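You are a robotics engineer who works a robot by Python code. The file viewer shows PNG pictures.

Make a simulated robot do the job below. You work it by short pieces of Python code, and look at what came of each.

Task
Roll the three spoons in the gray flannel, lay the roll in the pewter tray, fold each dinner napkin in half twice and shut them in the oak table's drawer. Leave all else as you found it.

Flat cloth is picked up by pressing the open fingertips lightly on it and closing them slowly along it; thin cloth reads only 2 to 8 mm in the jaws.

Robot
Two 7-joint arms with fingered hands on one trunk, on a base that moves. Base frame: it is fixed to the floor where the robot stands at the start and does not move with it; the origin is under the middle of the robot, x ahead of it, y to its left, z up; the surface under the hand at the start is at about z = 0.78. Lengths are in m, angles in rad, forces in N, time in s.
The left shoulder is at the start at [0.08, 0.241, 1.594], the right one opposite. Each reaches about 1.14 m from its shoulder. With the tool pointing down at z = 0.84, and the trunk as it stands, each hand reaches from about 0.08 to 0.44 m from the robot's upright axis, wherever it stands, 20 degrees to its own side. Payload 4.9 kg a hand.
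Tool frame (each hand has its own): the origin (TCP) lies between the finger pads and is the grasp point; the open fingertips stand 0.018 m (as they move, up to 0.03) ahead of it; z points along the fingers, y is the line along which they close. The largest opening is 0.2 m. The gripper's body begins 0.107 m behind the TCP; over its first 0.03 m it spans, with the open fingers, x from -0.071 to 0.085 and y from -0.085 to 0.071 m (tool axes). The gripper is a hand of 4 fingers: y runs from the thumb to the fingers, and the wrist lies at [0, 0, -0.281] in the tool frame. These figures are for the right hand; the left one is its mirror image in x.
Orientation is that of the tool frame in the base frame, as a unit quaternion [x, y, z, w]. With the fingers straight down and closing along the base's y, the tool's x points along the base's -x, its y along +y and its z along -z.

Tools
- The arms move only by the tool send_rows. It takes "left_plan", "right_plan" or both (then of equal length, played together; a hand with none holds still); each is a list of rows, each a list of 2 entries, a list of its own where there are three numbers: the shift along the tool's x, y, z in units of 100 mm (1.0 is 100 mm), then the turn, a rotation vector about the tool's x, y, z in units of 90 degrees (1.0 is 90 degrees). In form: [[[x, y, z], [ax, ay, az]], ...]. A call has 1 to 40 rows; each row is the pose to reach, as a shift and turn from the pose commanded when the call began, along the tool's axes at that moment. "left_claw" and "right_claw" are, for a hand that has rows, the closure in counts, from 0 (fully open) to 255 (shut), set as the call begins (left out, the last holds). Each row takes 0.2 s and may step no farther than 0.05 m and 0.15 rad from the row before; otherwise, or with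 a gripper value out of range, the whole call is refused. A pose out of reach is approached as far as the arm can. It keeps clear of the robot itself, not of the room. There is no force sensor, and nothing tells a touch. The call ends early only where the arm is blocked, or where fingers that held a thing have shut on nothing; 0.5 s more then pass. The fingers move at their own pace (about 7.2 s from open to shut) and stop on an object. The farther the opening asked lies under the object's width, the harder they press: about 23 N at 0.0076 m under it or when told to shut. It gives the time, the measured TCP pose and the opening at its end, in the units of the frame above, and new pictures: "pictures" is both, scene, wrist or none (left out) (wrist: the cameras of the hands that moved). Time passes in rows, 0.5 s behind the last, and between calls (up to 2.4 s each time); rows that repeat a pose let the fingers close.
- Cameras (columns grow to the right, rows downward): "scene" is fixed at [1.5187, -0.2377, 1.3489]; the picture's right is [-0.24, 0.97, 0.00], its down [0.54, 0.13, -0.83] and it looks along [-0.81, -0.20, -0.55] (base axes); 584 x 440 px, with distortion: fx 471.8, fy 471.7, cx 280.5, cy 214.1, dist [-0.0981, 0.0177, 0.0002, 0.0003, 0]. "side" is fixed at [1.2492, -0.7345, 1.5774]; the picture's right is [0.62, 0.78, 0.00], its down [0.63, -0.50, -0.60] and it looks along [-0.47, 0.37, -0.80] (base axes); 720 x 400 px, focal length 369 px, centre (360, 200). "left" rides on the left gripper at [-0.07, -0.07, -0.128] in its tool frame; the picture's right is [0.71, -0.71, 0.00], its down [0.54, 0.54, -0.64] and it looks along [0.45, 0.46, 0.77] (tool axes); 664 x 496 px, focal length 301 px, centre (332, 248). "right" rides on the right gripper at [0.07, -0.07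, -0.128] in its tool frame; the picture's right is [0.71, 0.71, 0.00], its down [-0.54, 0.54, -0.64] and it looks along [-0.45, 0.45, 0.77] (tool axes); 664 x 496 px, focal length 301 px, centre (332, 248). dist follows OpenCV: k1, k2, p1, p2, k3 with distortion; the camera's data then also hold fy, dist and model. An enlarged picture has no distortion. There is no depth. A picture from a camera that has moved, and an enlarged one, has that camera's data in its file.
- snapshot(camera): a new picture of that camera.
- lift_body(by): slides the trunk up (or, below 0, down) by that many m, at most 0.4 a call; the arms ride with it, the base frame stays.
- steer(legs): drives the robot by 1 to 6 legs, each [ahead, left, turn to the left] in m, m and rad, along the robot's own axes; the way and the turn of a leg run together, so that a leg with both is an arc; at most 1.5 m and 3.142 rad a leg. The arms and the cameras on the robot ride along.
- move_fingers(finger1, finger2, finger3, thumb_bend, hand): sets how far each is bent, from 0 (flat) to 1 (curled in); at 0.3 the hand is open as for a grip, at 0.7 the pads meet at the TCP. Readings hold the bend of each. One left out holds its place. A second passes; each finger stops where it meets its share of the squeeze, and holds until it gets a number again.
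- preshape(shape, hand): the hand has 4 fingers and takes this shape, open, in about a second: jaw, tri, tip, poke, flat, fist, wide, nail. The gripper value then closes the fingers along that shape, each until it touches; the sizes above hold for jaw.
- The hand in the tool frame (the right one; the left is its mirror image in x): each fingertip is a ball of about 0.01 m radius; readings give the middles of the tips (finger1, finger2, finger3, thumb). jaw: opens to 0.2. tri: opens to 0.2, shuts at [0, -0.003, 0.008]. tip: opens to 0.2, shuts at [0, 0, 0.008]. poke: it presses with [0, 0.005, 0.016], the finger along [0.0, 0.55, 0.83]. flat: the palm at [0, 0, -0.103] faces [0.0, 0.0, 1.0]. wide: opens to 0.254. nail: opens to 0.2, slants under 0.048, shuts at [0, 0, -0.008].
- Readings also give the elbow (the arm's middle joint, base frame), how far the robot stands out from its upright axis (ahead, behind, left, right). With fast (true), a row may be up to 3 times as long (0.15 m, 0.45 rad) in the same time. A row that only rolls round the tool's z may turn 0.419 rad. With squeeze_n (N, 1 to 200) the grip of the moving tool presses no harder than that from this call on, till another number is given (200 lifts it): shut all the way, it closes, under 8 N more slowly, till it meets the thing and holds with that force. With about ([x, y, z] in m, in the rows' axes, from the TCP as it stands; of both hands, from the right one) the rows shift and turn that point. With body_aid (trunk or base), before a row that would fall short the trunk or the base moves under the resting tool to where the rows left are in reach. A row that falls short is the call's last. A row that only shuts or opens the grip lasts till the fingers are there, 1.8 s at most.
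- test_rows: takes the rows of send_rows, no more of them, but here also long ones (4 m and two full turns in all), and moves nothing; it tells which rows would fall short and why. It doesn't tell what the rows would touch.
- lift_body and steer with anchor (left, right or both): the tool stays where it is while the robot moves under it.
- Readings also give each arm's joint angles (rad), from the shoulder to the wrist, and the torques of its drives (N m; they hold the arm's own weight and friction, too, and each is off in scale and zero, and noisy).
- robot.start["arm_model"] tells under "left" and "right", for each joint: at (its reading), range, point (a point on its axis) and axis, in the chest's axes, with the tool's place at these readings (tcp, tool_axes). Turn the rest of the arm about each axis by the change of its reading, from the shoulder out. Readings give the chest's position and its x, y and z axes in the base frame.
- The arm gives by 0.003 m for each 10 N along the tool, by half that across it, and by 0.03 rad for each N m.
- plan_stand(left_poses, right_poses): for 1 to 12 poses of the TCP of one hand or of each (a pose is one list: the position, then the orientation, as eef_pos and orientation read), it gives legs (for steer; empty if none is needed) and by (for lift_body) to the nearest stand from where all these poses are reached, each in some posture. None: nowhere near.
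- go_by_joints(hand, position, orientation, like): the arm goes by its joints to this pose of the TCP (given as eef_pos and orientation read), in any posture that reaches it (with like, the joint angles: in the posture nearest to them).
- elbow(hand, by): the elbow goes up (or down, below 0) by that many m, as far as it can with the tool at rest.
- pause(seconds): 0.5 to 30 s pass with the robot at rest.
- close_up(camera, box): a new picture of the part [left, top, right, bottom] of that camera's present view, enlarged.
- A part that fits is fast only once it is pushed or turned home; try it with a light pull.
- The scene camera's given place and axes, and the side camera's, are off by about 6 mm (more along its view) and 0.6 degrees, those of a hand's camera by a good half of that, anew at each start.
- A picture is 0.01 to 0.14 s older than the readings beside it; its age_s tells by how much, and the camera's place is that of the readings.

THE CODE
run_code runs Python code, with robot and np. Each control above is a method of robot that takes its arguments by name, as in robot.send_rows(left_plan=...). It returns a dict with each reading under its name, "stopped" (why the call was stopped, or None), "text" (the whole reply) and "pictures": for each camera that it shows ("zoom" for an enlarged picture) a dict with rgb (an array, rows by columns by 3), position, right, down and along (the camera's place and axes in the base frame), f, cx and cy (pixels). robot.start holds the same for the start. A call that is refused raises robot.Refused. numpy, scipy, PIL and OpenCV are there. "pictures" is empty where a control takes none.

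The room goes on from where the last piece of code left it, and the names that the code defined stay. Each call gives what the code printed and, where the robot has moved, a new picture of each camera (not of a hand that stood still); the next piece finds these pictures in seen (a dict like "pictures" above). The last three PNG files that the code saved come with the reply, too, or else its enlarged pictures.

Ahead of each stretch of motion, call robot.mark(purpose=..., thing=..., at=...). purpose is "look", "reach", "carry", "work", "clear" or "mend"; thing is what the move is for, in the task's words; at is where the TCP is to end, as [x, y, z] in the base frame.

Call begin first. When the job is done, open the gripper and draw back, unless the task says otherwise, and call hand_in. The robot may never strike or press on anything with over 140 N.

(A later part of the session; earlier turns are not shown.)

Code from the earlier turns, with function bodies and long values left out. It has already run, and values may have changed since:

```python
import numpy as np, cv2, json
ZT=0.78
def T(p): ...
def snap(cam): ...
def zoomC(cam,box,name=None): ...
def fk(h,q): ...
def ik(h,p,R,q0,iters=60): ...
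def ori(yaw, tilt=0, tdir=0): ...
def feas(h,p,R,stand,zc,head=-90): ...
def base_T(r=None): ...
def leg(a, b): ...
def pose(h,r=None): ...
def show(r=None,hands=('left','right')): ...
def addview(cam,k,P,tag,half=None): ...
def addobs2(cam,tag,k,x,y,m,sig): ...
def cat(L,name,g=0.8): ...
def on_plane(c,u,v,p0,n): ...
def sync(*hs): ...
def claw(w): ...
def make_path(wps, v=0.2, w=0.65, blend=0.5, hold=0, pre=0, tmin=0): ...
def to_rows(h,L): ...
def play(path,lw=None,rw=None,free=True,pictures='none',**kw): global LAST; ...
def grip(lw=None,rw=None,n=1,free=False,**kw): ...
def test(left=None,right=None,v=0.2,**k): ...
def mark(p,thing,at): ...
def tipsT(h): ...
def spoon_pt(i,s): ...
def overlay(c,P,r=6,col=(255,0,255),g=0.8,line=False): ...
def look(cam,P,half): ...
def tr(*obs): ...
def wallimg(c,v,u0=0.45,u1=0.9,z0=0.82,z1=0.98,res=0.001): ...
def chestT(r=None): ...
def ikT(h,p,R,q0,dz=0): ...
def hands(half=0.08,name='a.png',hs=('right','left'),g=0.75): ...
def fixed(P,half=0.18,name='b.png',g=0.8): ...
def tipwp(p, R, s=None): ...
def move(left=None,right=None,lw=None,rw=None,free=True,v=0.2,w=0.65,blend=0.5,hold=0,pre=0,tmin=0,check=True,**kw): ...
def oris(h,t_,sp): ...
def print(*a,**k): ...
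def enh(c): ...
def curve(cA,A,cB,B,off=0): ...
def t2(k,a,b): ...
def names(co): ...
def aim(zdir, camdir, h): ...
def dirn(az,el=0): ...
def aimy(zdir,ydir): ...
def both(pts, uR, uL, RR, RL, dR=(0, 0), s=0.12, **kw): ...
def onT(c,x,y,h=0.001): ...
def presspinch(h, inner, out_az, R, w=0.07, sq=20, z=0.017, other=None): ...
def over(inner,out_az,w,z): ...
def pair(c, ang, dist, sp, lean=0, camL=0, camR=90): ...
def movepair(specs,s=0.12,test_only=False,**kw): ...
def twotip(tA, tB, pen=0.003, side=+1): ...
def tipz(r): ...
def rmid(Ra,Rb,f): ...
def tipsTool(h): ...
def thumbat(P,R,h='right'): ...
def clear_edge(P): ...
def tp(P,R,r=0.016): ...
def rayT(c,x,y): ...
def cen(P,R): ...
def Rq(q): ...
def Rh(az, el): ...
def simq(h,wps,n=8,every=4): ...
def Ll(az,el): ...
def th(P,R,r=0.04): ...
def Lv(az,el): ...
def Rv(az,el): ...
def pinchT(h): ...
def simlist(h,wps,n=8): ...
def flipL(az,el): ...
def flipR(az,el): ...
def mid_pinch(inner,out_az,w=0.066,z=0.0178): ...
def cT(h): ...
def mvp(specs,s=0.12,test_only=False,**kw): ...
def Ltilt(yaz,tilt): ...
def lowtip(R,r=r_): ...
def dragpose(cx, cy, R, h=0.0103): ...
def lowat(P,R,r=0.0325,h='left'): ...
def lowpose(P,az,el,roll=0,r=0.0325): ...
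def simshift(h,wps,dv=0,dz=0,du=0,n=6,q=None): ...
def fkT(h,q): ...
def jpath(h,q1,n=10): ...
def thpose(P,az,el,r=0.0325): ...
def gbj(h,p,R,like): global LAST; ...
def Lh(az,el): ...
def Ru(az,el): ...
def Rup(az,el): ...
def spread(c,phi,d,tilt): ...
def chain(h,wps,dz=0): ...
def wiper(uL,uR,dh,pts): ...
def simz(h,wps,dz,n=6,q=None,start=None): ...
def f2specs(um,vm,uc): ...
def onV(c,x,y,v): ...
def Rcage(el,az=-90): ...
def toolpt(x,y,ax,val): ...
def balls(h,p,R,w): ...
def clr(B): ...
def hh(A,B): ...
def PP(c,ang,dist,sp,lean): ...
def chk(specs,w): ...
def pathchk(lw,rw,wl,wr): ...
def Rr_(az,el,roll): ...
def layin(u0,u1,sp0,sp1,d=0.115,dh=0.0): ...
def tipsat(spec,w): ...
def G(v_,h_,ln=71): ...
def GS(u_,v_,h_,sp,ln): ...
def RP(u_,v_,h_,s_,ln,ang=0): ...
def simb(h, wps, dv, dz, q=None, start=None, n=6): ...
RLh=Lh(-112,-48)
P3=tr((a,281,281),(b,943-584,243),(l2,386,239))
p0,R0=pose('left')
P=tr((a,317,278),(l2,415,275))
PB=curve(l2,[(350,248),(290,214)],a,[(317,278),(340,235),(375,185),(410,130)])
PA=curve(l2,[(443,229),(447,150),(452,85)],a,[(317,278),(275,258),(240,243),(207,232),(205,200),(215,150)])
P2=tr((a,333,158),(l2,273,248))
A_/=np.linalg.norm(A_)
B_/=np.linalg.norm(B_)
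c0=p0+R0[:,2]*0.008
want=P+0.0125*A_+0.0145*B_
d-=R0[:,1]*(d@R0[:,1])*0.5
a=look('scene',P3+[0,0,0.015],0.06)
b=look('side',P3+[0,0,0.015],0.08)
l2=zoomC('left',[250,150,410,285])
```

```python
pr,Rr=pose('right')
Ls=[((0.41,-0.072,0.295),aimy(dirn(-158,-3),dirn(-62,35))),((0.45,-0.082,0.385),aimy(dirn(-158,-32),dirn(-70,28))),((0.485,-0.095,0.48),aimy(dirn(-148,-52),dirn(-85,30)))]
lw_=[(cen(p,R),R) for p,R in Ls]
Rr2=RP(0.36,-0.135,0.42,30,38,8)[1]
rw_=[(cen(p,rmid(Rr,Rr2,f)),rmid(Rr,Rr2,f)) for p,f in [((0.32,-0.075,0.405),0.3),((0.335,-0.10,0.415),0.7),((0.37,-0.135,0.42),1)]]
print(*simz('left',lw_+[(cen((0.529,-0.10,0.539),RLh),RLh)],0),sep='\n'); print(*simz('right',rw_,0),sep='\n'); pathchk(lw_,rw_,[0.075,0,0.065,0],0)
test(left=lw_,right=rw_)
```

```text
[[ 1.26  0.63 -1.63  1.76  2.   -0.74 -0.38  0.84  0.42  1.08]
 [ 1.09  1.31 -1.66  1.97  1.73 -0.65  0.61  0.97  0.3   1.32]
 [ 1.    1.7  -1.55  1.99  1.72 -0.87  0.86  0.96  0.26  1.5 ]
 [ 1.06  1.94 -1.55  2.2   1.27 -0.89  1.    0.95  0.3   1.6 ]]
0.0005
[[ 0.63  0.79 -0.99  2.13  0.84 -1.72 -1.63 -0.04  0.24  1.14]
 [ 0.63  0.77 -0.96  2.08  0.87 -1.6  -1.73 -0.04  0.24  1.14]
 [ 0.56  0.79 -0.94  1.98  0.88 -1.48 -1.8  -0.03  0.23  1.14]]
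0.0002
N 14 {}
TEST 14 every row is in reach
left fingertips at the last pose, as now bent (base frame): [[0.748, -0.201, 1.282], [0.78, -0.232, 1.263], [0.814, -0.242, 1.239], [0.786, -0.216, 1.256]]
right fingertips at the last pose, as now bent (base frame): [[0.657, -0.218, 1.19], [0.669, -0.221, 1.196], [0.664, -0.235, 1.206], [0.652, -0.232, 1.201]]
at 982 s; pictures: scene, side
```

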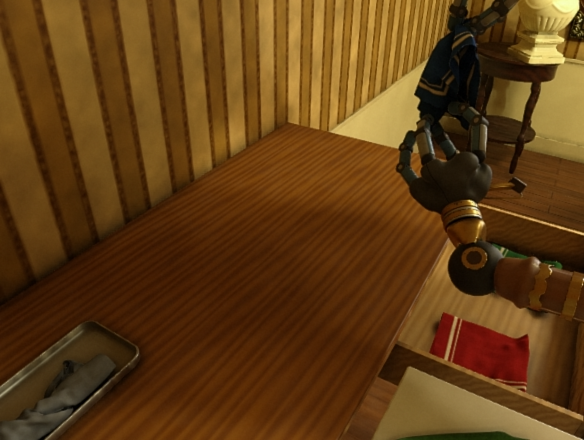

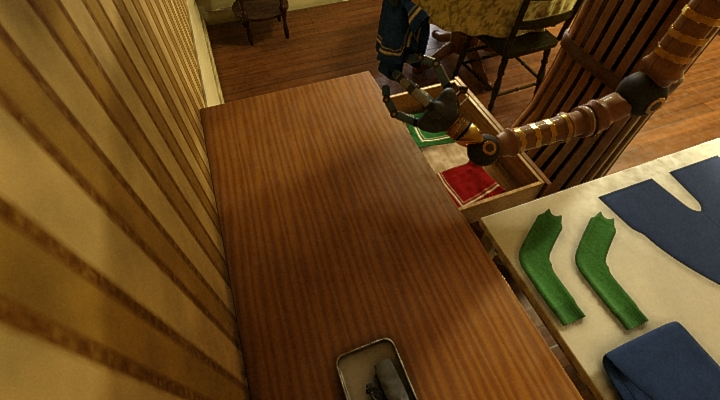

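```python
mark('work','blue dinner napkin',lw_[-1][0])
move(left=lw_,right=rw_,v=0.13,w=0.55)
show(); print(pinchT('left'),cT('right'))
l2=zoomC('left',[180,60,480,300]); r2=snap('right'); cat([l2['rgb'],r2['rgb']],'b.png',0.55)
```

```text
rows 17 err mm/deg {'left': ([0.4, -0.1, -0.6], np.float64(0.4)), 'right': ([-0.2, -0.3, 0.3], np.float64(0.7))} w {'left': 0.0325, 'right': 0.0}
t 986.1 stopped None base [ 0.363  0.615 -1.57 ] chest z 1.4383
left [ 0.4896 -0.0925  1.2649] y [-0.   -0.92  0.38] z [-0.53 -0.32 -0.79] w 0.0325 fingers q [ 1.01  1.71 -1.55  2.01  1.72 -0.86  0.86] elb [0.96 0.27 1.5 ]
right [ 0.3652 -0.1316  1.205 ] y [ 0.5   0.85 -0.16] z [ 0.56 -0.47 -0.68] w 0.0 jaw q [ 0.57  0.79 -0.95  2.    0.87 -1.49 -1.78] elb [-0.03  0.23  1.14]
[ 0.48528796 -0.09556978  0.47964428] [ 0.36966628 -0.13708431  0.41926764]
b.png [(496, 664), (496, 664)]
at 986 s; pictures: scene, right, left, side, b.png
```

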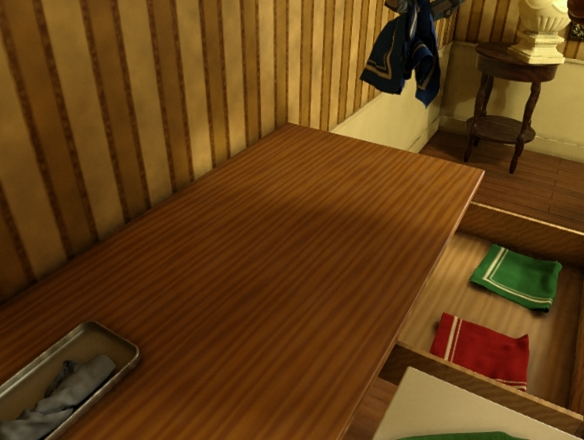

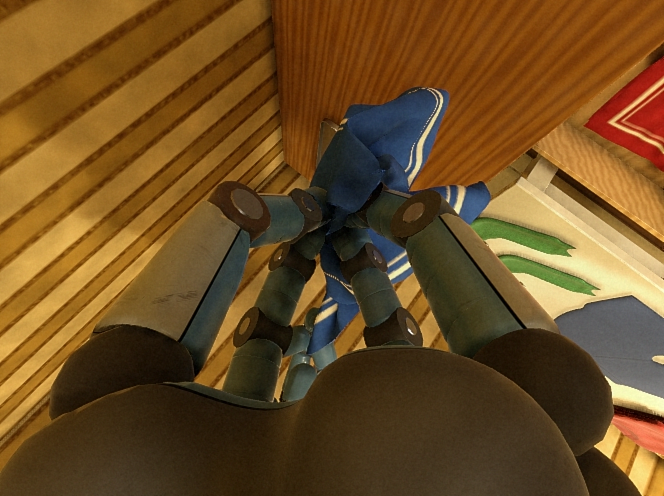

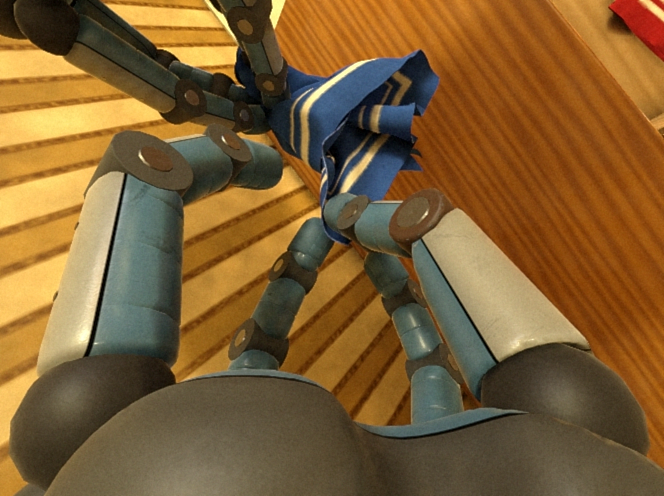

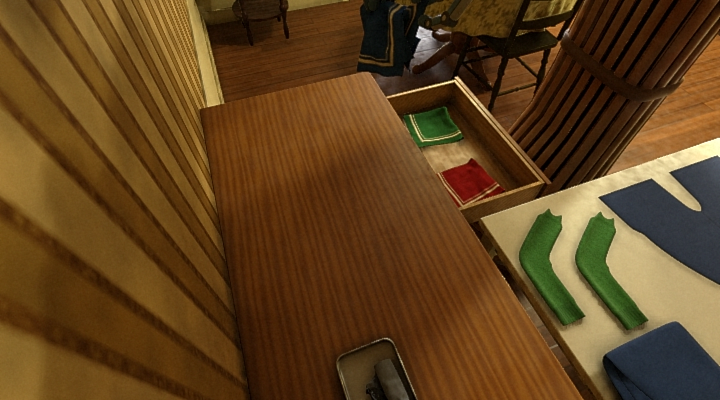

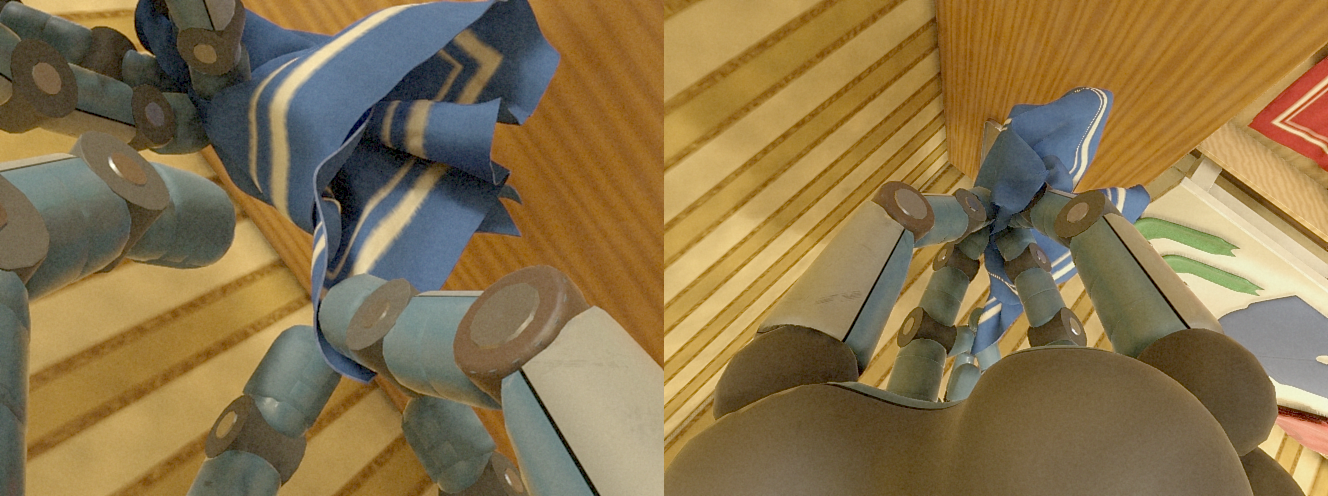

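```python
pr,Rr=pose('right'); pl,Rl=pose('left')
Rr3=Rr_(-62,-38,-35)
lw_=[(pl+[0.005,0,0.005],Rl),(cen((0.51,-0.10,0.515),rmid(Rl,RLh,0.5)),rmid(Rl,RLh,0.5)),(cen((0.52,-0.105,0.539),RLh),RLh)]
rw_=[(pr+[0,0,0.001],Rr),(pr+[-0.05,0.035,0.01],rmid(Rr,Rr3,0.3)),(np.array([0.29,-0.03,ZT+0.36]),Rr3)]
print(*simz('right',rw_,0),sep='\n')
mark('clear','blue dinner napkin',rw_[-1][0])
move(left=lw_[:1],right=rw_[:1],rw=0.06,tmin=1.2,free=False)
move(left=lw_[1:],right=rw_[1:],v=0.10,w=0.5,hold=5)
show(); c_=pinchT('left'); print(c_)
a=look('scene',(0.53,-0.12,ZT+0.26),0.25); b=look('side',(0.53,-0.12,ZT+0.26),0.30); cat([a['rgb'],b['rgb']],'a.png',0.55)
```

```text
[[ 0.57  0.8  -0.95  1.99  0.88 -1.48 -1.78 -0.03  0.23  1.14]
 [ 0.67  0.69 -0.93  2.16  0.79 -1.56 -1.61 -0.04  0.27  1.11]
 [ 0.82  0.24 -1.06  2.4   0.32 -1.58 -1.38  0.06  0.42  1.01]]
0.0004
rows 6 err mm/deg {'left': ([-0.2, 0.2, 0.1], np.float64(0.2)), 'right': ([0.1, 0.1, -0.9], np.float64(0.0))} w {'left': 0.0325, 'right': 0.0617}
rows 16 err mm/deg {'left': ([-0.3, 0.8, 0.4], np.float64(0.3)), 'right': ([0.7, 0.0, 0.0], np.float64(0.5))} w {'left': 0.0325, 'right': 0.0614}
t 991.9 stopped None base [ 0.363  0.615 -1.57 ] chest z 1.4389
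left [ 0.5217 -0.0992  1.3245] y [-0.27 -0.69  0.67] z [-0.25 -0.62 -0.74] w 0.0325 fingers q [ 1.03  1.89 -1.51  2.2   1.25 -0.95  1.01] elb [0.95 0.28 1.58]
right [ 0.2907 -0.03    1.1392] y [0.92 0.38 0.14] z [ 0.38 -0.69 -0.61] w 0.0614 jaw q [ 0.81  0.23 -1.05  2.4   0.32 -1.58 -1.39] elb [0.06 0.42 1.01]
[ 0.5197813  -0.10488076  0.53985835]
a.png [(443, 584), (400, 720)]
at 992 s; pictures: scene, right, left, side, a.png
```

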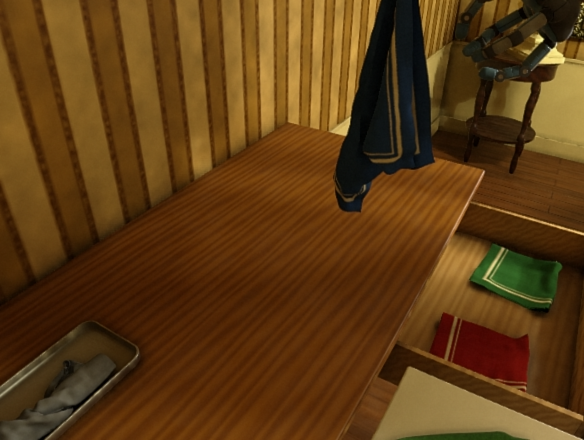

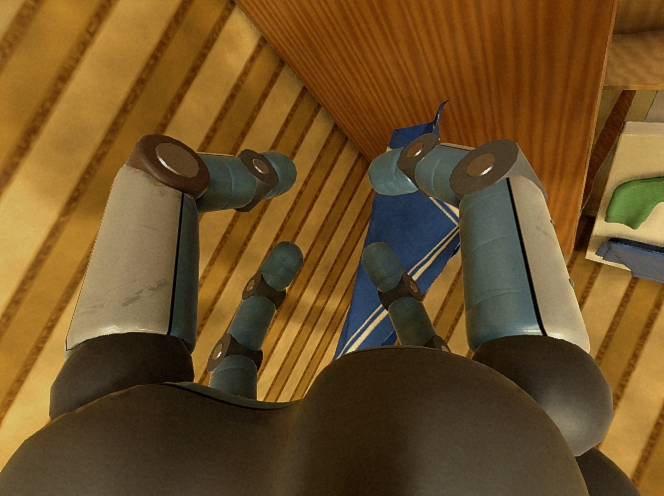

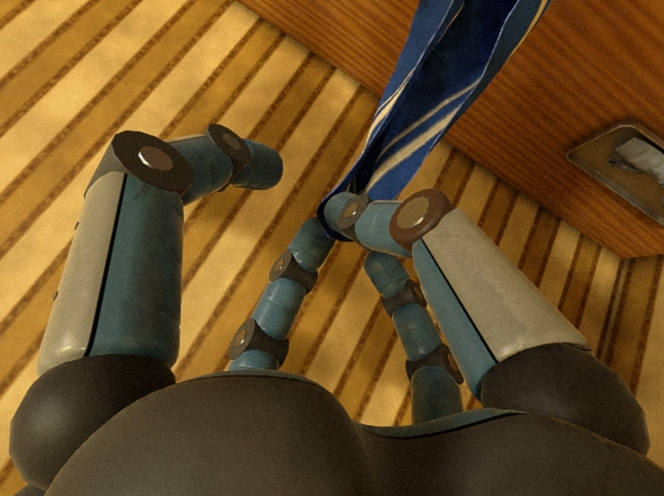

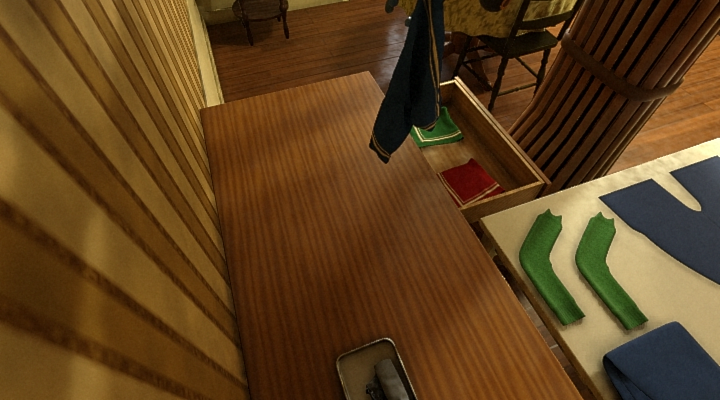

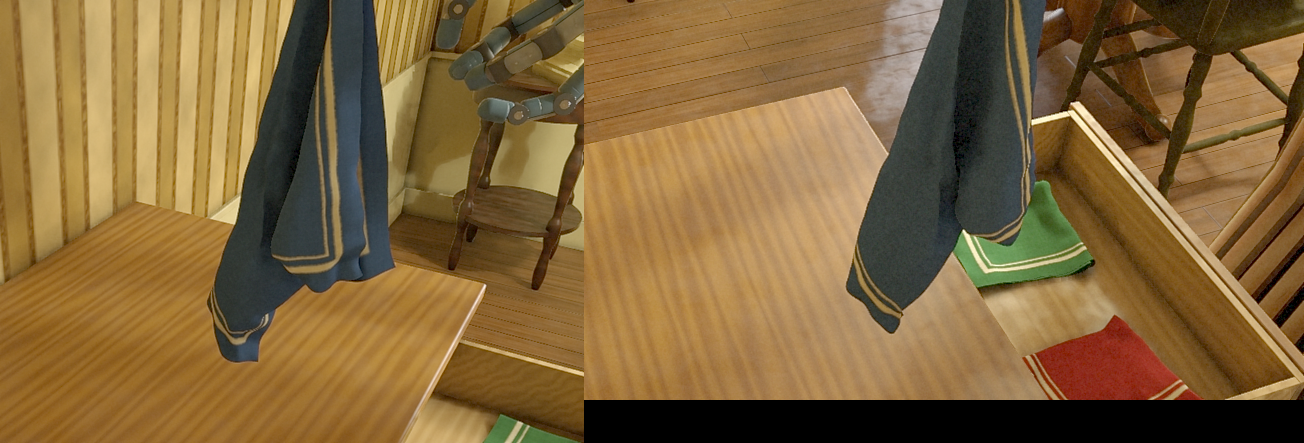

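```python
a=look('scene',(0.54,-0.07,ZT+0.25),0.085); b=look('side',(0.54,-0.07,ZT+0.25),0.11); cat([a['rgb'],b['rgb']],'a.png',0.45)
l2=zoomC('left',[340,0,600,200]); r2=zoomC('right',[330,90,520,300]); cat([l2['rgb'],r2['rgb']],'b.png',0.55)
```

```text
a.png [(443, 584), (400, 720)]
b.png [(496, 664), (496, 664)]
at 995 s; pictures: a.png, b.png
```

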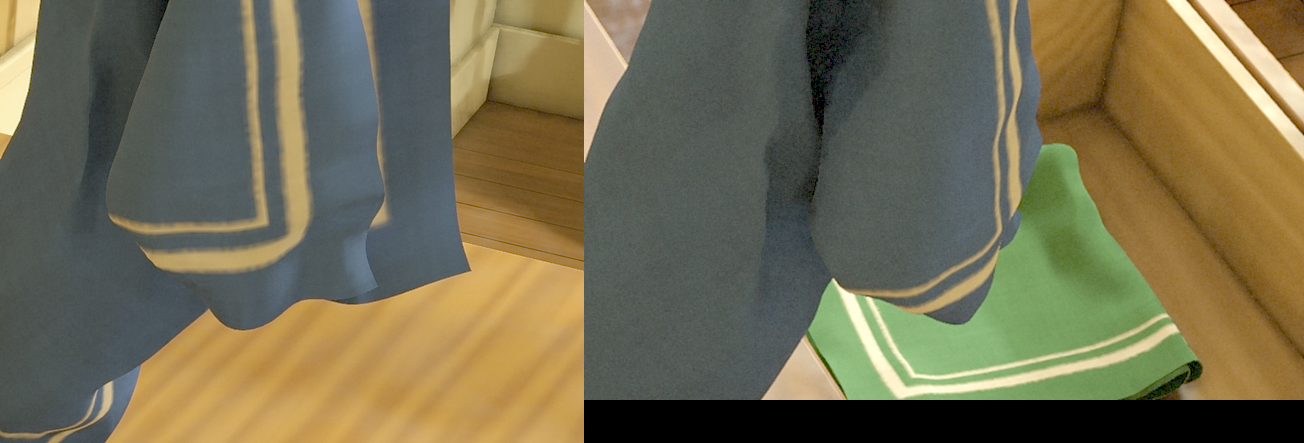

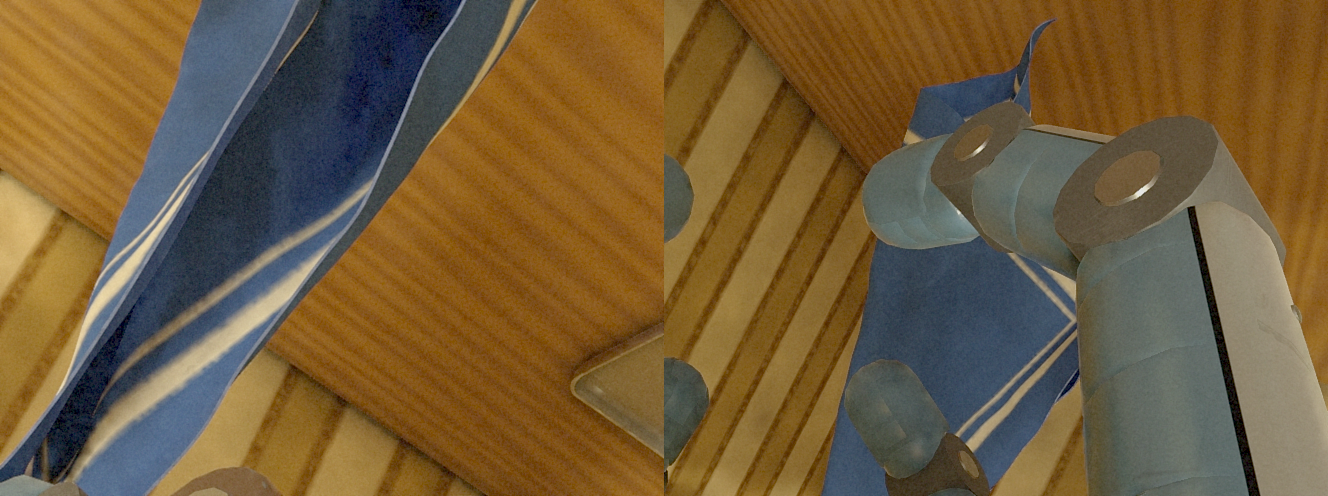

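```python
tr((a,388,222),(r2,1082-664,322)); tr((a,378,289),(b,1000-584,250)); tr((a,240,329),(b,963-584,323)); tr((a,112,220),(b,815-584,240))
o,d=rayT(a,470,270)
for uu in (0.49,0.51,0.53,0.55): p=o+d*(uu-o[0])/d[0]; print(np.round(p-[0,0,ZT],4),np.linalg.norm(p-[0,0,ZT]-pinchT('left')))
_=curve(r2,[(1058-664,398),(1030-664,440),(995-664,480)],a,[(470,270),(458,230),(451,150),(450,50),(448,0)])
```

```text
[ 0.5298 -0.0484  0.2577] err 7.4
[ 0.5373 -0.0437  0.2285] err 6.1
[ 0.5654 -0.0718  0.2243] err 0.8
[ 0.5471 -0.1181  0.247 ] err 6.5
[ 0.49   -0.0253  0.2245] 0.3265765126458451
[ 0.51   -0.021   0.2343] 0.3169871640483706
[ 0.53   -0.0168  0.2441] 0.30876802039478635
[ 0.55   -0.0125  0.2539] 0.30203096422913606
(394, 398) [ 0.5087 -0.0409  0.3084] 0.0
(366, 440) [ 0.5213 -0.0437  0.3253] 7.4
(331, 480) [ 0.5307 -0.0471  0.34  ] 19.8
at 995 s; pictures: none, as the robot has not moved
```

```python
for az,el,rl in [(-100,22,15),(-104,15,20),(-108,18,25)]:
    RA=aimy(dirn(az,el),dirn(az-90,rl))
    rw_=[(np.array([0.36,0.02,ZT+0.29]),aimy(dirn(-85,-33),[0,0,1])),(np.array([0.45,0.06,ZT+0.24]),aimy(dirn(-104,-8),dirn(166,55))),(cen((0.515,0.05,0.215),RA),RA)]
    print(*simz('right',rw_+[(cen((0.508,-0.033,0.245),RA),RA)],0),sep='\n')
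    r_=robot.test_rows(right_plan=to_rows('right',make_path({'right':rw_+[(cen((0.508,-0.033,0.245),RA),RA)]})['right'])); print(r_['text'][:300])
```

```text
[[ 0.9  -0.48 -1.28  2.34 -0.5  -1.13 -0.04  0.3   0.62  1.04]
 [ 0.77 -0.71 -1.23  1.85 -1.98 -0.62  1.99  0.35  0.71  1.09]
 [ 1.41 -0.07 -2.49  1.45 -1.94 -1.28  2.97  0.19  0.52  1.  ]
 [ 1.61 -0.15 -2.49  1.45 -1.98 -1.08  2.97  0.22  0.5   1.  ]]
0.0436
right hand would fall short: row 29, 30, 31, 32 (row 29: joint 7 at its end (1 is at the shoulder); short by 0.016 m and 0.052 rad; another posture of the arm reaches the last pose; with body_aid the robot looks for a place from which the rows are in reach)
right fingertips at the last pose, as now 
[[ 0.9  -0.48 -1.28  2.34 -0.5  -1.13 -0.04  0.3   0.62  1.04]
 [ 0.77 -0.71 -1.23  1.85 -1.98 -0.62  1.99  0.35  0.71  1.09]
 [ 1.46 -0.14 -2.5   1.38 -1.92 -1.33  2.93  0.22  0.52  1.  ]
 [ 1.64 -0.22 -2.5   1.37 -1.98 -1.14  2.93  0.25  0.5   1.01]]
0.0092
every row is in reach
right fingertips at the last pose, as now bent (base frame): [[0.84, -0.171, 1.061], [0.794, -0.149, 1.037], [0.808, -0.173, 0.988], [0.854, -0.195, 1.012]]
[[ 0.9  -0.48 -1.28  2.34 -0.5  -1.13 -0.04  0.3   0.62  1.04]
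 [ 0.77 -0.71 -1.23  1.85 -1.98 -0.62  1.99  0.35  0.71  1.09]
 [ 1.39 -0.24 -2.33  1.24 -2.11 -1.37  2.97  0.26  0.53  1.01]
 [ 1.66 -0.3  -2.46  1.22 -2.14 -1.22  2.97  0.28  0.49  1.02]]
0.0005
every row is in reach
right fingertips at the last pose, as now bent (base frame): [[0.843, -0.173, 1.059], [0.797, -0.146, 1.04], [0.804, -0.171, 0.99], [0.85, -0.198, 1.009]]
at 995 s; pictures: scene, side
```

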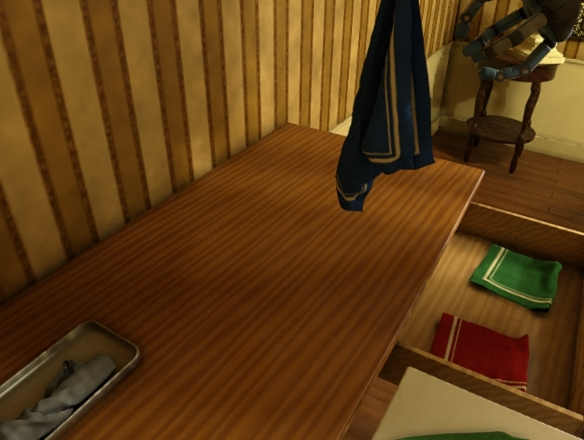

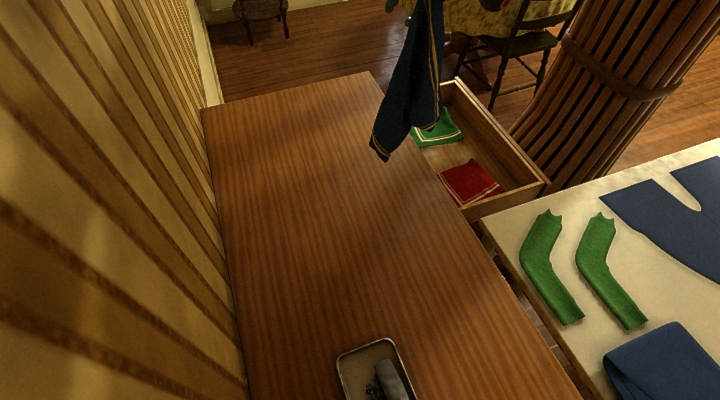

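```python
RLh2=Lh(-132,-48); RA=aimy(dirn(-112,18),dirn(158,35)); X2=np.array([0.459,-0.019,0.234])
pl,Rl=pose('left'); eL2=cen((0.44,-0.10,0.539),RLh2)
lw_=[(pl+(eL2-pl)*f,rmid(Rl,RLh2,f)) for f in (0.3,0.75,1)]
rw_=[(np.array([0.33,0.035,ZT+0.29]),aimy(dirn(-88,-33),[0,0,1])),(np.array([0.42,0.075,ZT+0.235]),aimy(dirn(-108,-8),dirn(162,62))),(cen(X2+dirn(68,-12)*0.07,RA),RA)]
print(*simz('right',rw_+[(cen(X2+[-0.005,-0.012,0.012],RA),RA)],0),sep='\n'); print(*simz('left',lw_,0),sep='\n')
mark('reach','blue dinner napkin',cen(X2,RA))
move(left=lw_,right=rw_,rw=0.04,v=0.15,w=0.7,hold=4)
show(); print(tipsT('right')-[0,0,ZT])
a=look('scene',X2+[0,-0.02,ZT+0.02],0.085); b=look('side',X2+[0,-0.02,ZT+0.02],0.11); cat([a['rgb'],b['rgb']],'a.png',0.45)
r2=zoomC('right',[190,60,470,290]); cat([r2['rgb']],'b.png',0.5)
```

```text
[[ 0.94 -0.66 -1.19  2.39 -0.49 -1.03 -0.21  0.36  0.66  1.08]
 [ 0.97 -1.08 -0.99  1.88  0.23  0.38 -0.55  0.46  0.72  1.21]
 [ 1.11 -0.65 -1.39  1.28  0.3   1.1   0.02  0.38  0.62  1.08]
 [ 1.26 -0.64 -1.46  1.32  0.28  0.96  0.02  0.39  0.58  1.08]]
0.0005
[[ 1.    1.88 -1.52  2.17  1.3  -0.9   0.89  0.94  0.27  1.57]
 [ 0.96  1.86 -1.52  2.13  1.39 -0.85  0.7   0.94  0.26  1.57]
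 [ 0.93  1.84 -1.52  2.1   1.45 -0.83  0.58  0.93  0.25  1.56]]
0.0004
rows 30 err mm/deg {'left': ([0.5, -0.8, -0.3], np.float64(0.4)), 'right': ([0.6, -0.4, 0.7], np.float64(0.1))} w {'left': 0.0325, 'right': 0.0397}
t 1004.6 stopped None base [ 0.363  0.615 -1.57 ] chest z 1.4384
left [ 0.4441 -0.0968  1.3238] y [-0.5  -0.55  0.67] z [-0.44 -0.5  -0.74] w 0.0325 fingers q [ 0.94  1.84 -1.51  2.11  1.43 -0.83  0.6 ] elb [0.93 0.25 1.56]
right [0.4881 0.0511 0.9969] y [-0.71  0.47  0.53] z [-0.36 -0.88  0.31] w 0.0397 jaw q [-0.66  0.18 -0.54  1.29 -1.79 -1.62  2.68] elb [0.21 0.45 1.  ]
[[0.50465079 0.04529227 0.2433343 ]
 [0.46368785 0.05806415 0.23538595]
 [0.46684971 0.04386267 0.19635659]
 [0.50646121 0.02989369 0.20450626]]
a.png [(443, 584), (400, 720)]
b.png [(496, 664)]
at 1005 s; pictures: scene, right, left, side, a.png, b.png
```

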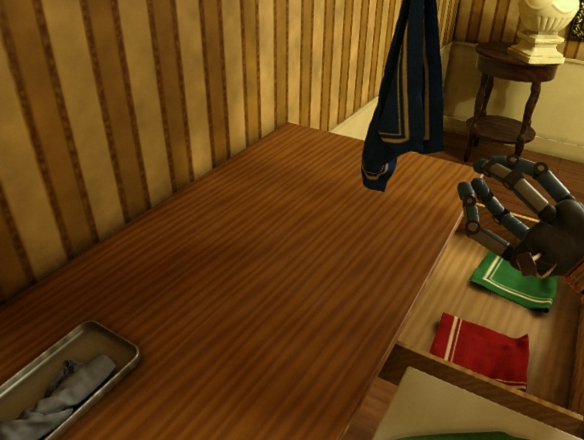

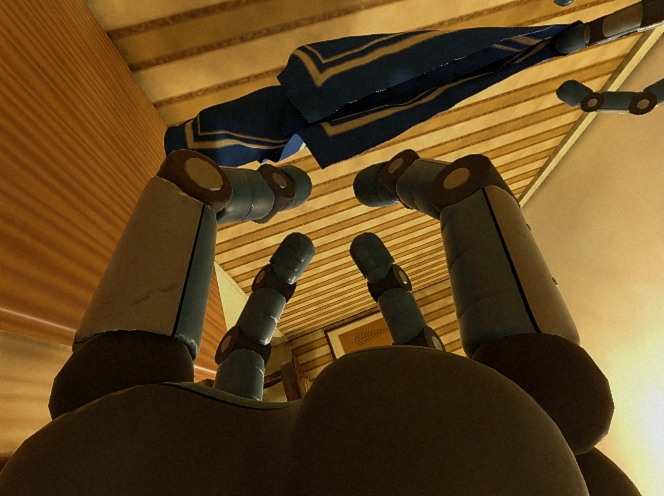

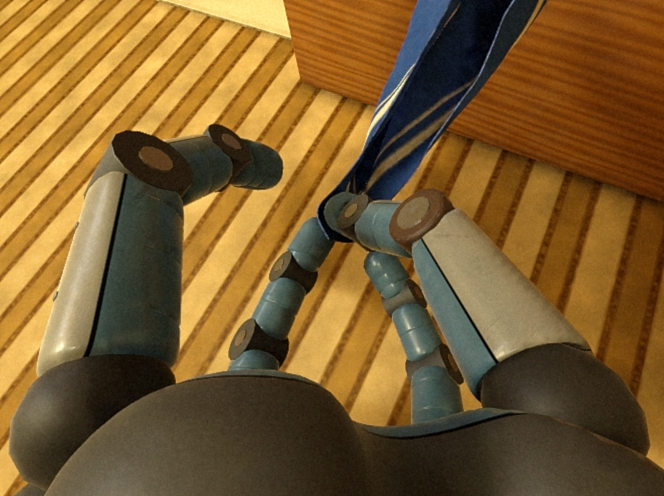

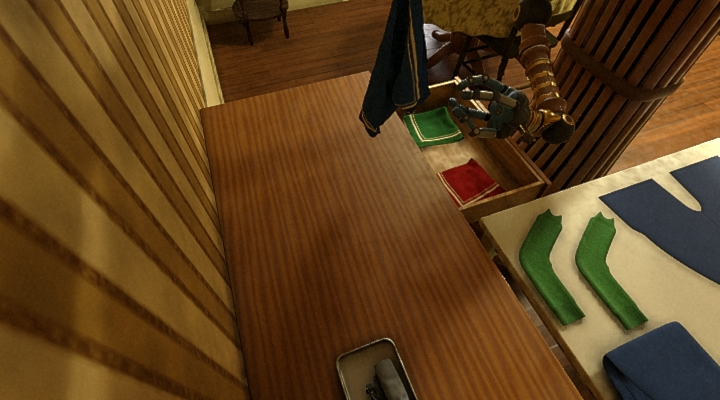

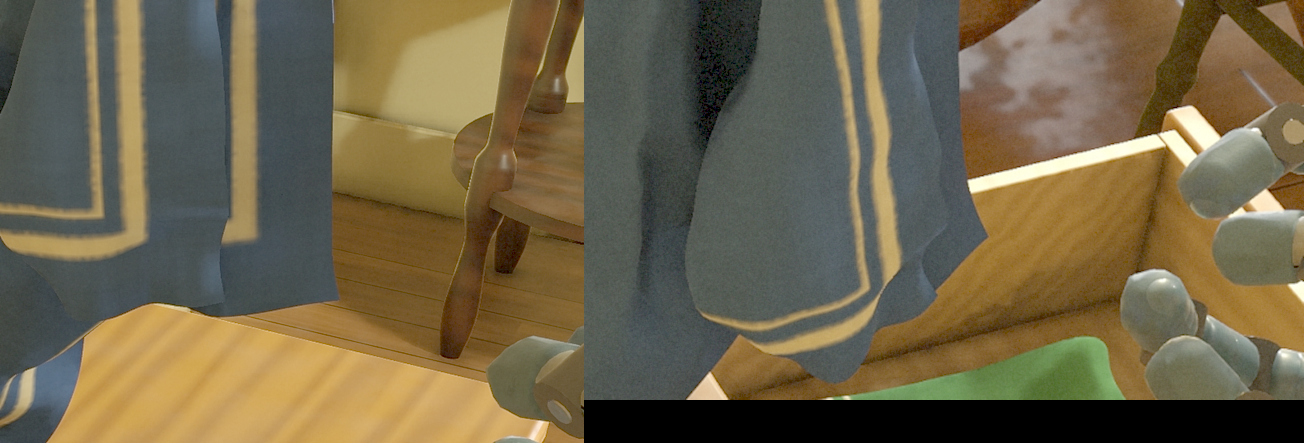

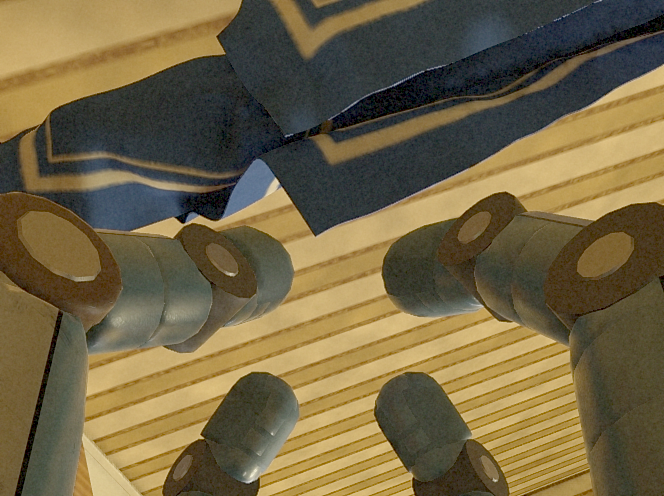

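```python
P=tr((a,339,301),(b,987-584,236),(r2,315,236)); Ps=tr((a,259,240),(r2,332,165))
print('X1'); tr((a,225,302),(b,937-584,296),(r2,287,137))
print('side'); PB=curve(r2,[(360,218),(420,195),(480,162),(560,118)],a,[(339,301),(333,250),(331,150),(333,50),(333,0)])
print('bottom'); PA=curve(r2,[(295,207),(272,172),(260,159)],a,[(339,301),(290,308),(230,317),(190,310),(160,304)])
p0,R0=pose('right')
```

```text
[ 0.4591 -0.0197  0.2343] err 1.1
[ 0.4656 -0.0444  0.2501] err 0.1
X1
[ 0.4802 -0.0477  0.2355] err 0.9
side
(360, 218) [ 0.4551 -0.0258  0.2534] 0.0
(420, 195) [ 0.4487 -0.0332  0.2807] 0.1
(480, 162) [ 0.4516 -0.037   0.3073] 0.1
(560, 118) [ 0.4699 -0.032   0.3303] 4.2
bottom
(295, 207) [ 0.4656 -0.0302  0.2312] 0.1
(272, 172) [ 0.472  -0.0427  0.228 ] 0.2
(260, 159) [ 0.4722 -0.0506  0.226 ] 0.0
at 1005 s; pictures: none, as the robot has not moved
```

```python
def aimx(z,x):
    z=np.array(z,float); z/=np.linalg.norm(z); x=np.array(x,float); x-=z*(x@z); x/=np.linalg.norm(x); return np.stack([x,np.cross(z,x),z],1)
A_=PA[1]-P; A_/=np.linalg.norm(A_); B_=PB[0]-P; B_/=np.linalg.norm(B_); tgt=P+0.0125*(A_+B_)-[0,0,ZT]; print(tgt)
RB=aimx(dirn(-86,20),dirn(10,12)); print(np.round(RB,2))
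rw_=[(cen(tgt+dirn(100,-15)*0.045,RB),RB),(cen(tgt,RB),RB,0.04)]
print(*simz('right',rw_,0),sep='\n'); test(right=rw_)
mark('reach','blue dinner napkin',cen(tgt,RB))
LAST=robot.move_fingers(finger2=0.48,thumb_bend=0.56,hand='right'); sync()
move(right=rw_,v=0.08,w=0.55,blend=0.4)
show(); print(tipsT('right')-[0,0,ZT])
a=look('scene',tgt+[0,0,ZT+0.005],0.06); b=look('side',tgt+[0,0,ZT+0.005],0.08); cat([a['rgb'],b['rgb']],'a.png',0.45)
r2=zoomC('right',[240,130,420,290]); cat([r2['rgb']],'b.png',0.45)
```

```text
[ 0.46259702 -0.03400496  0.24308808]
[[ 0.97 -0.25  0.07]
 [ 0.15  0.32 -0.94]
 [ 0.22  0.91  0.34]]
[[-0.43 -0.12 -0.39  1.59 -2.17 -0.87  2.25  0.13  0.55  0.99]
 [-0.42 -0.04 -0.38  1.55 -2.13 -0.83  2.24  0.15  0.52  0.99]]
0.0001
TEST 14 every row is in reach
right fingertips at the last pose, as now bent (base frame): [[0.809, -0.163, 1.028], [0.776, -0.146, 1.049], [0.751, -0.153, 1.015], [0.784, -0.169, 0.994]]
rows 15 err mm/deg {'right': ([-0.3, 0.0, -0.5], np.float64(0.3))} w {'right': 0.0384}
t 1009.7 stopped None base [ 0.363  0.615 -1.57 ] chest z 1.4384
left [ 0.444  -0.0966  1.3239] y [-0.5  -0.55  0.67] z [-0.44 -0.5  -0.74] w 0.0325 fingers q [ 0.94  1.84 -1.51  2.11  1.44 -0.83  0.6 ] elb [0.93 0.25 1.56]
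right [ 0.4618 -0.0265  1.019 ] y [-0.25  0.32  0.91] z [ 0.06 -0.94  0.34] w 0.0384 fingers q [-0.43 -0.04 -0.38  1.55 -2.13 -0.84  2.23] elb [0.14 0.52 0.99]
[[ 0.49159125 -0.0291216   0.24800268]
 [ 0.44577999 -0.01325799  0.30202605]
 [ 0.43306154 -0.037605    0.23616313]
 [ 0.47332627 -0.04844561  0.20205898]]
a.png [(443, 584), (400, 720)]
b.png [(496, 664)]
at 1010 s; pictures: scene, right, side, a.png, b.png
```

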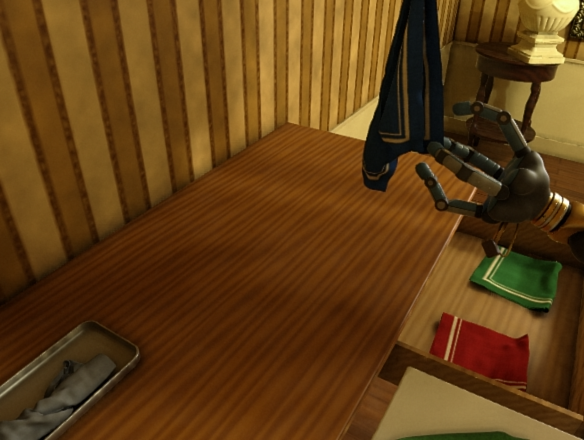

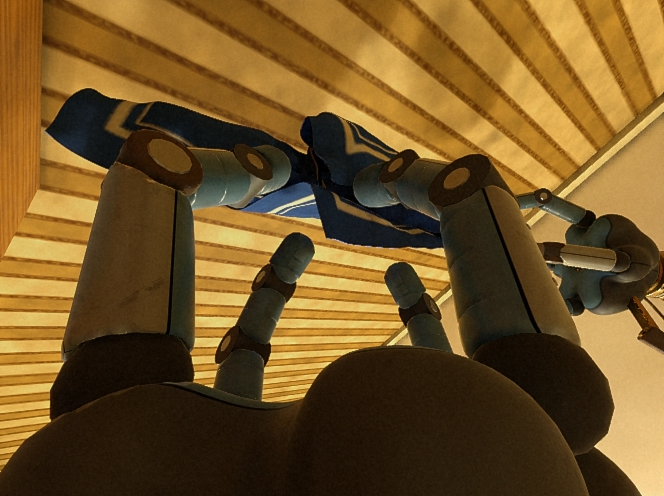

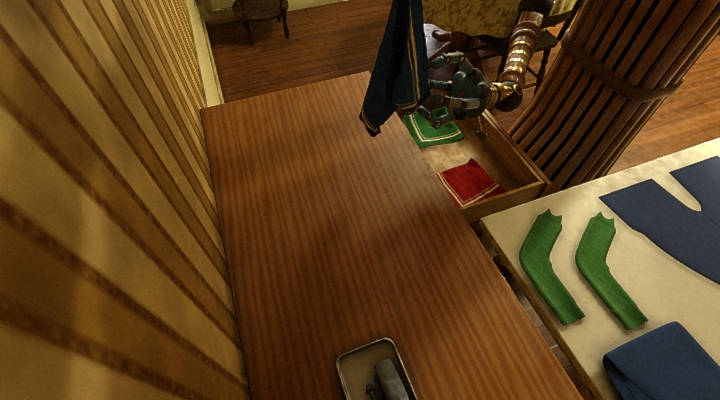

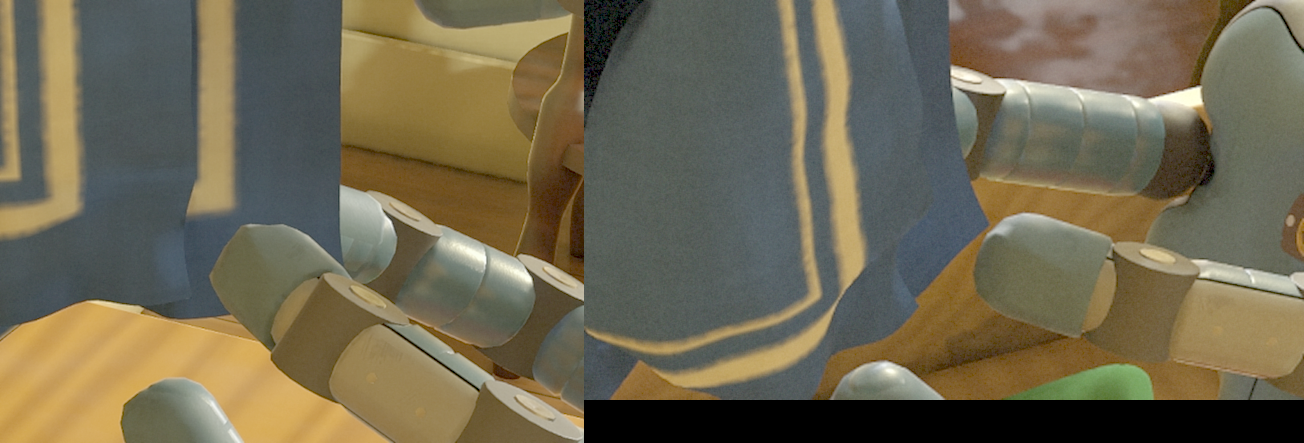

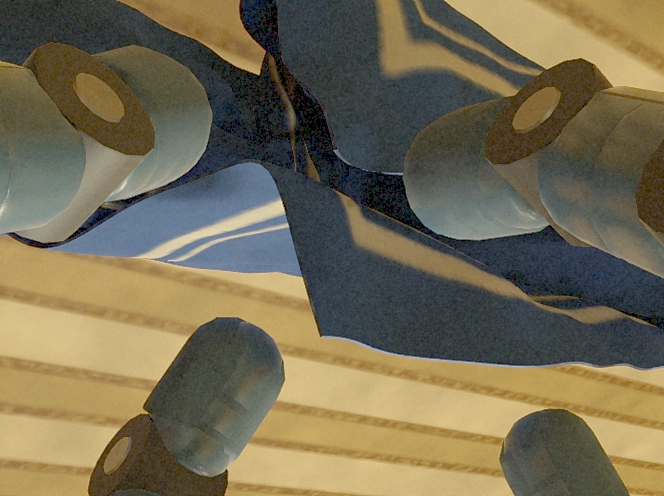

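```python
p0,R0=pose('right'); P=tr((b,989-584,222),(r2,320,336)); c0=p0+R0[:,2]*0.008
print(np.linalg.solve(np.c_[A_,B_,-R0[:,0]],c0-P))
mark('work','blue dinner napkin',p0)
LAST=robot.move_fingers(finger1=0.72,finger3=0.72,hand='right'); LAST=robot.pause(seconds=1.2); sync()
print(np.round(tipsTool('right'),4),LAST['right_bend'])
a=look('scene',tgt+[0,0,ZT+0.005],0.06); b=look('side',tgt+[0,0,ZT+0.005],0.08); cat([a['rgb'],b['rgb']],'a.png',0.45)
r2=zoomC('right',[250,150,410,285]); cat([r2['rgb']],'b.png',0.45)
```

```text
[ 0.4599 -0.02    0.2354] err 1.2
[0.01234901 0.01108363 0.00141285]
[[ 0.0097 -0.0001  0.0072]
 [ 0.      0.0651  0.008 ]
 [-0.0105  0.0002  0.0084]
 [-0.0002 -0.0444  0.0083]] [0.7, 0.48, 0.7, 0.57]
a.png [(443, 584), (400, 720)]
b.png [(496, 664)]
at 1012 s; pictures: scene, right, side, a.png, b.png
```

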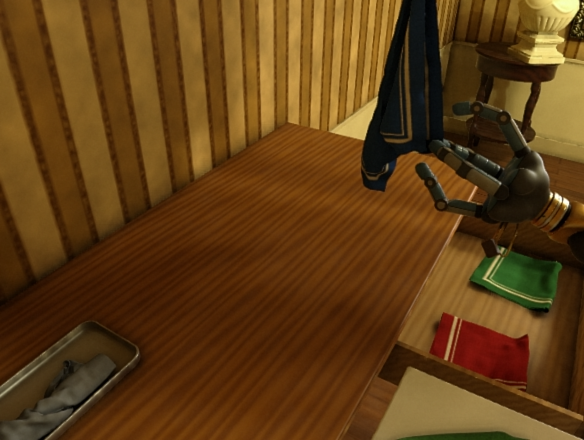

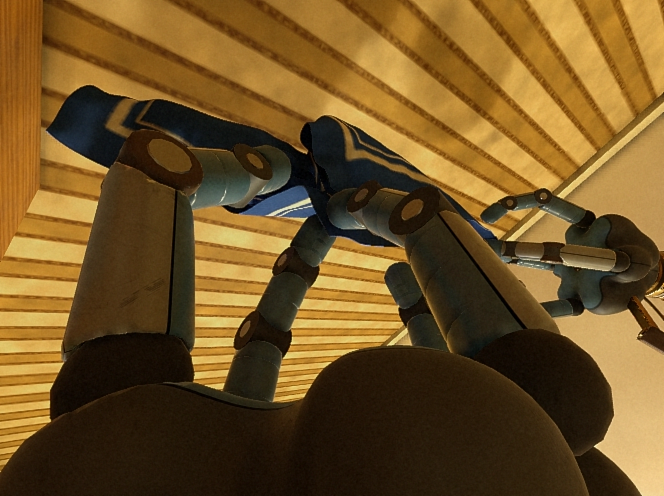

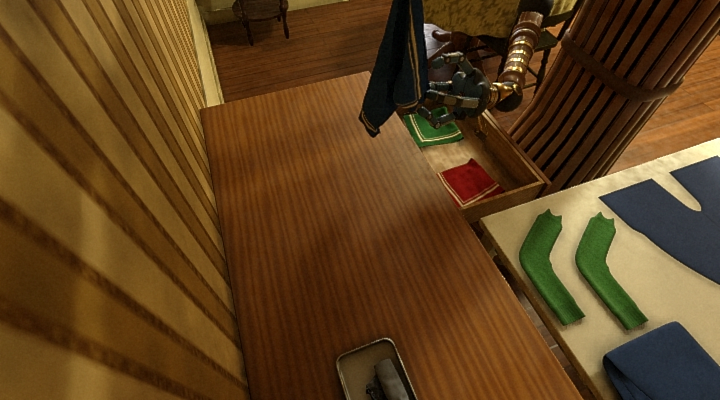

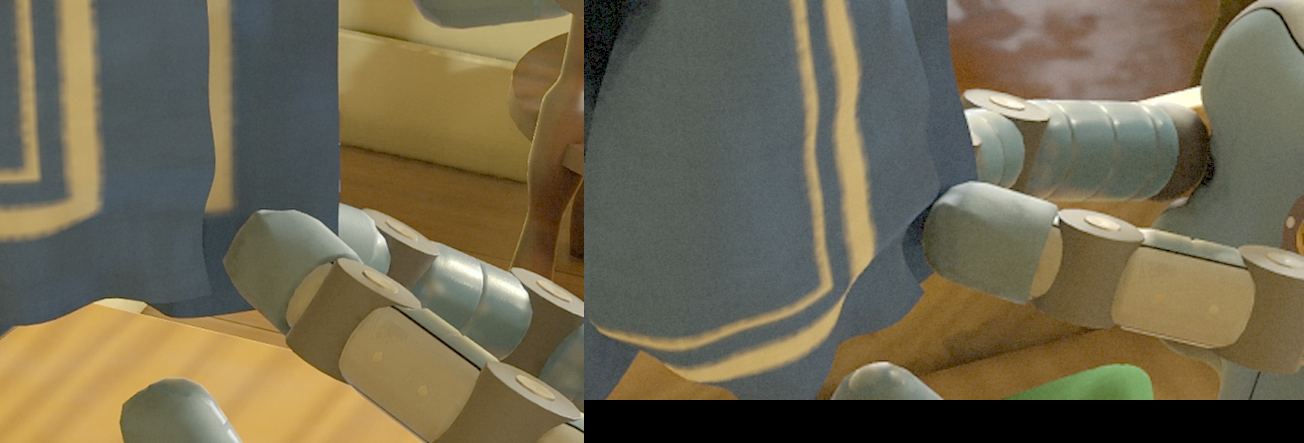

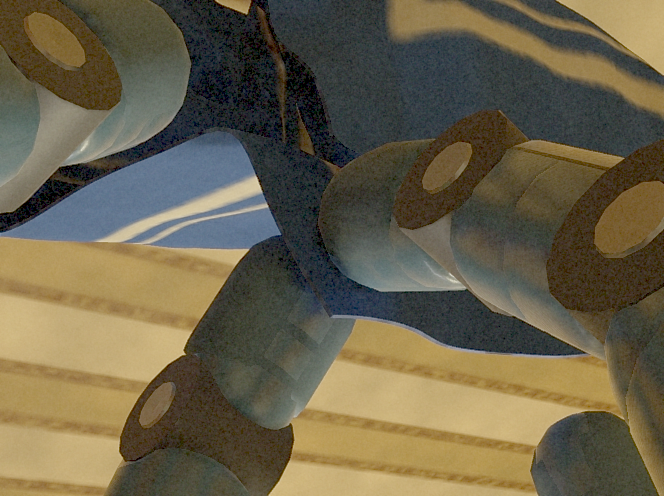

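```python
def pinchX(h): t=tipsT(h); return (t[0]+t[2])/2-[0,0,ZT]
print(np.linalg.norm(pinchT('left')-pinchX('right')))
Rl0=pose('left')[1]
RLr=aimy(dirn(-135,-48),[0.3,-1,0]); RRr=aimx(dirn(-32,-48),[0.3,1,0])
Rseq=[aimx(dirn(-94,-8),dirn(0,5)),aimx(dirn(-84,-34),dirn(12,0)),aimx(dirn(-58,-48),dirn(42,0)),RRr]
SPr=[spread((0.445,-0.066,0.405),6,0.285,-0.18),spread((0.425,-0.06,0.412),32,0.275,-0.08),spread((0.40,-0.052,0.402),62,0.275,0),spread((0.385,-0.04,0.378),90,0.292,0)]
lw_=[(cen(s[0],rmid(Rl0,RLr,f)),rmid(Rl0,RLr,f)) for s,f in zip(SPr,(0.15,0.45,0.75,1))]
rw_=[(cen(s[1],R),R) for s,R in zip(SPr,Rseq)]
print(*simz('left',lw_,0),sep='\n'); print(*simz('right',rw_,0),sep='\n')
test(left=lw_,right=rw_)
```

```text
0.3051284100125899
[[ 0.98  1.83 -1.49  2.12  1.48 -0.84  0.71  0.95  0.26  1.56]
 [ 1.08  1.78 -1.49  2.17  1.5  -0.84  0.98  0.98  0.3   1.53]
 [ 1.15  1.68 -1.57  2.23  1.38 -0.82  1.31  1.    0.32  1.49]
 [ 1.19  1.51 -1.71  2.25  1.18 -0.8   1.58  1.01  0.33  1.41]]
0.0003
[[-0.4  -0.03 -0.43  1.92 -1.18 -1.01  1.15  0.15  0.52  0.99]
 [-0.25  0.05 -0.28  2.25 -0.35 -1.38  0.28  0.15  0.48  0.99]
 [-0.03  0.26 -0.1   2.28  0.32 -1.83 -0.36  0.13  0.38  1.02]
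 [ 0.38  0.43 -0.31  2.16  0.84 -1.98 -0.69  0.06  0.32  1.05]]
0.0004
TEST 19 every row is in reach
left fingertips at the last pose, as now bent (base frame): [[0.807, -0.183, 1.187], [0.846, -0.194, 1.161], [0.877, -0.185, 1.132], [0.843, -0.176, 1.155]]
right fingertips at the last pose, as now bent (base frame): [[0.572, -0.085, 1.156], [0.606, -0.121, 1.2], [0.559, -0.101, 1.158], [0.539, -0.074, 1.128]]
at 1012 s; pictures: scene, side
```

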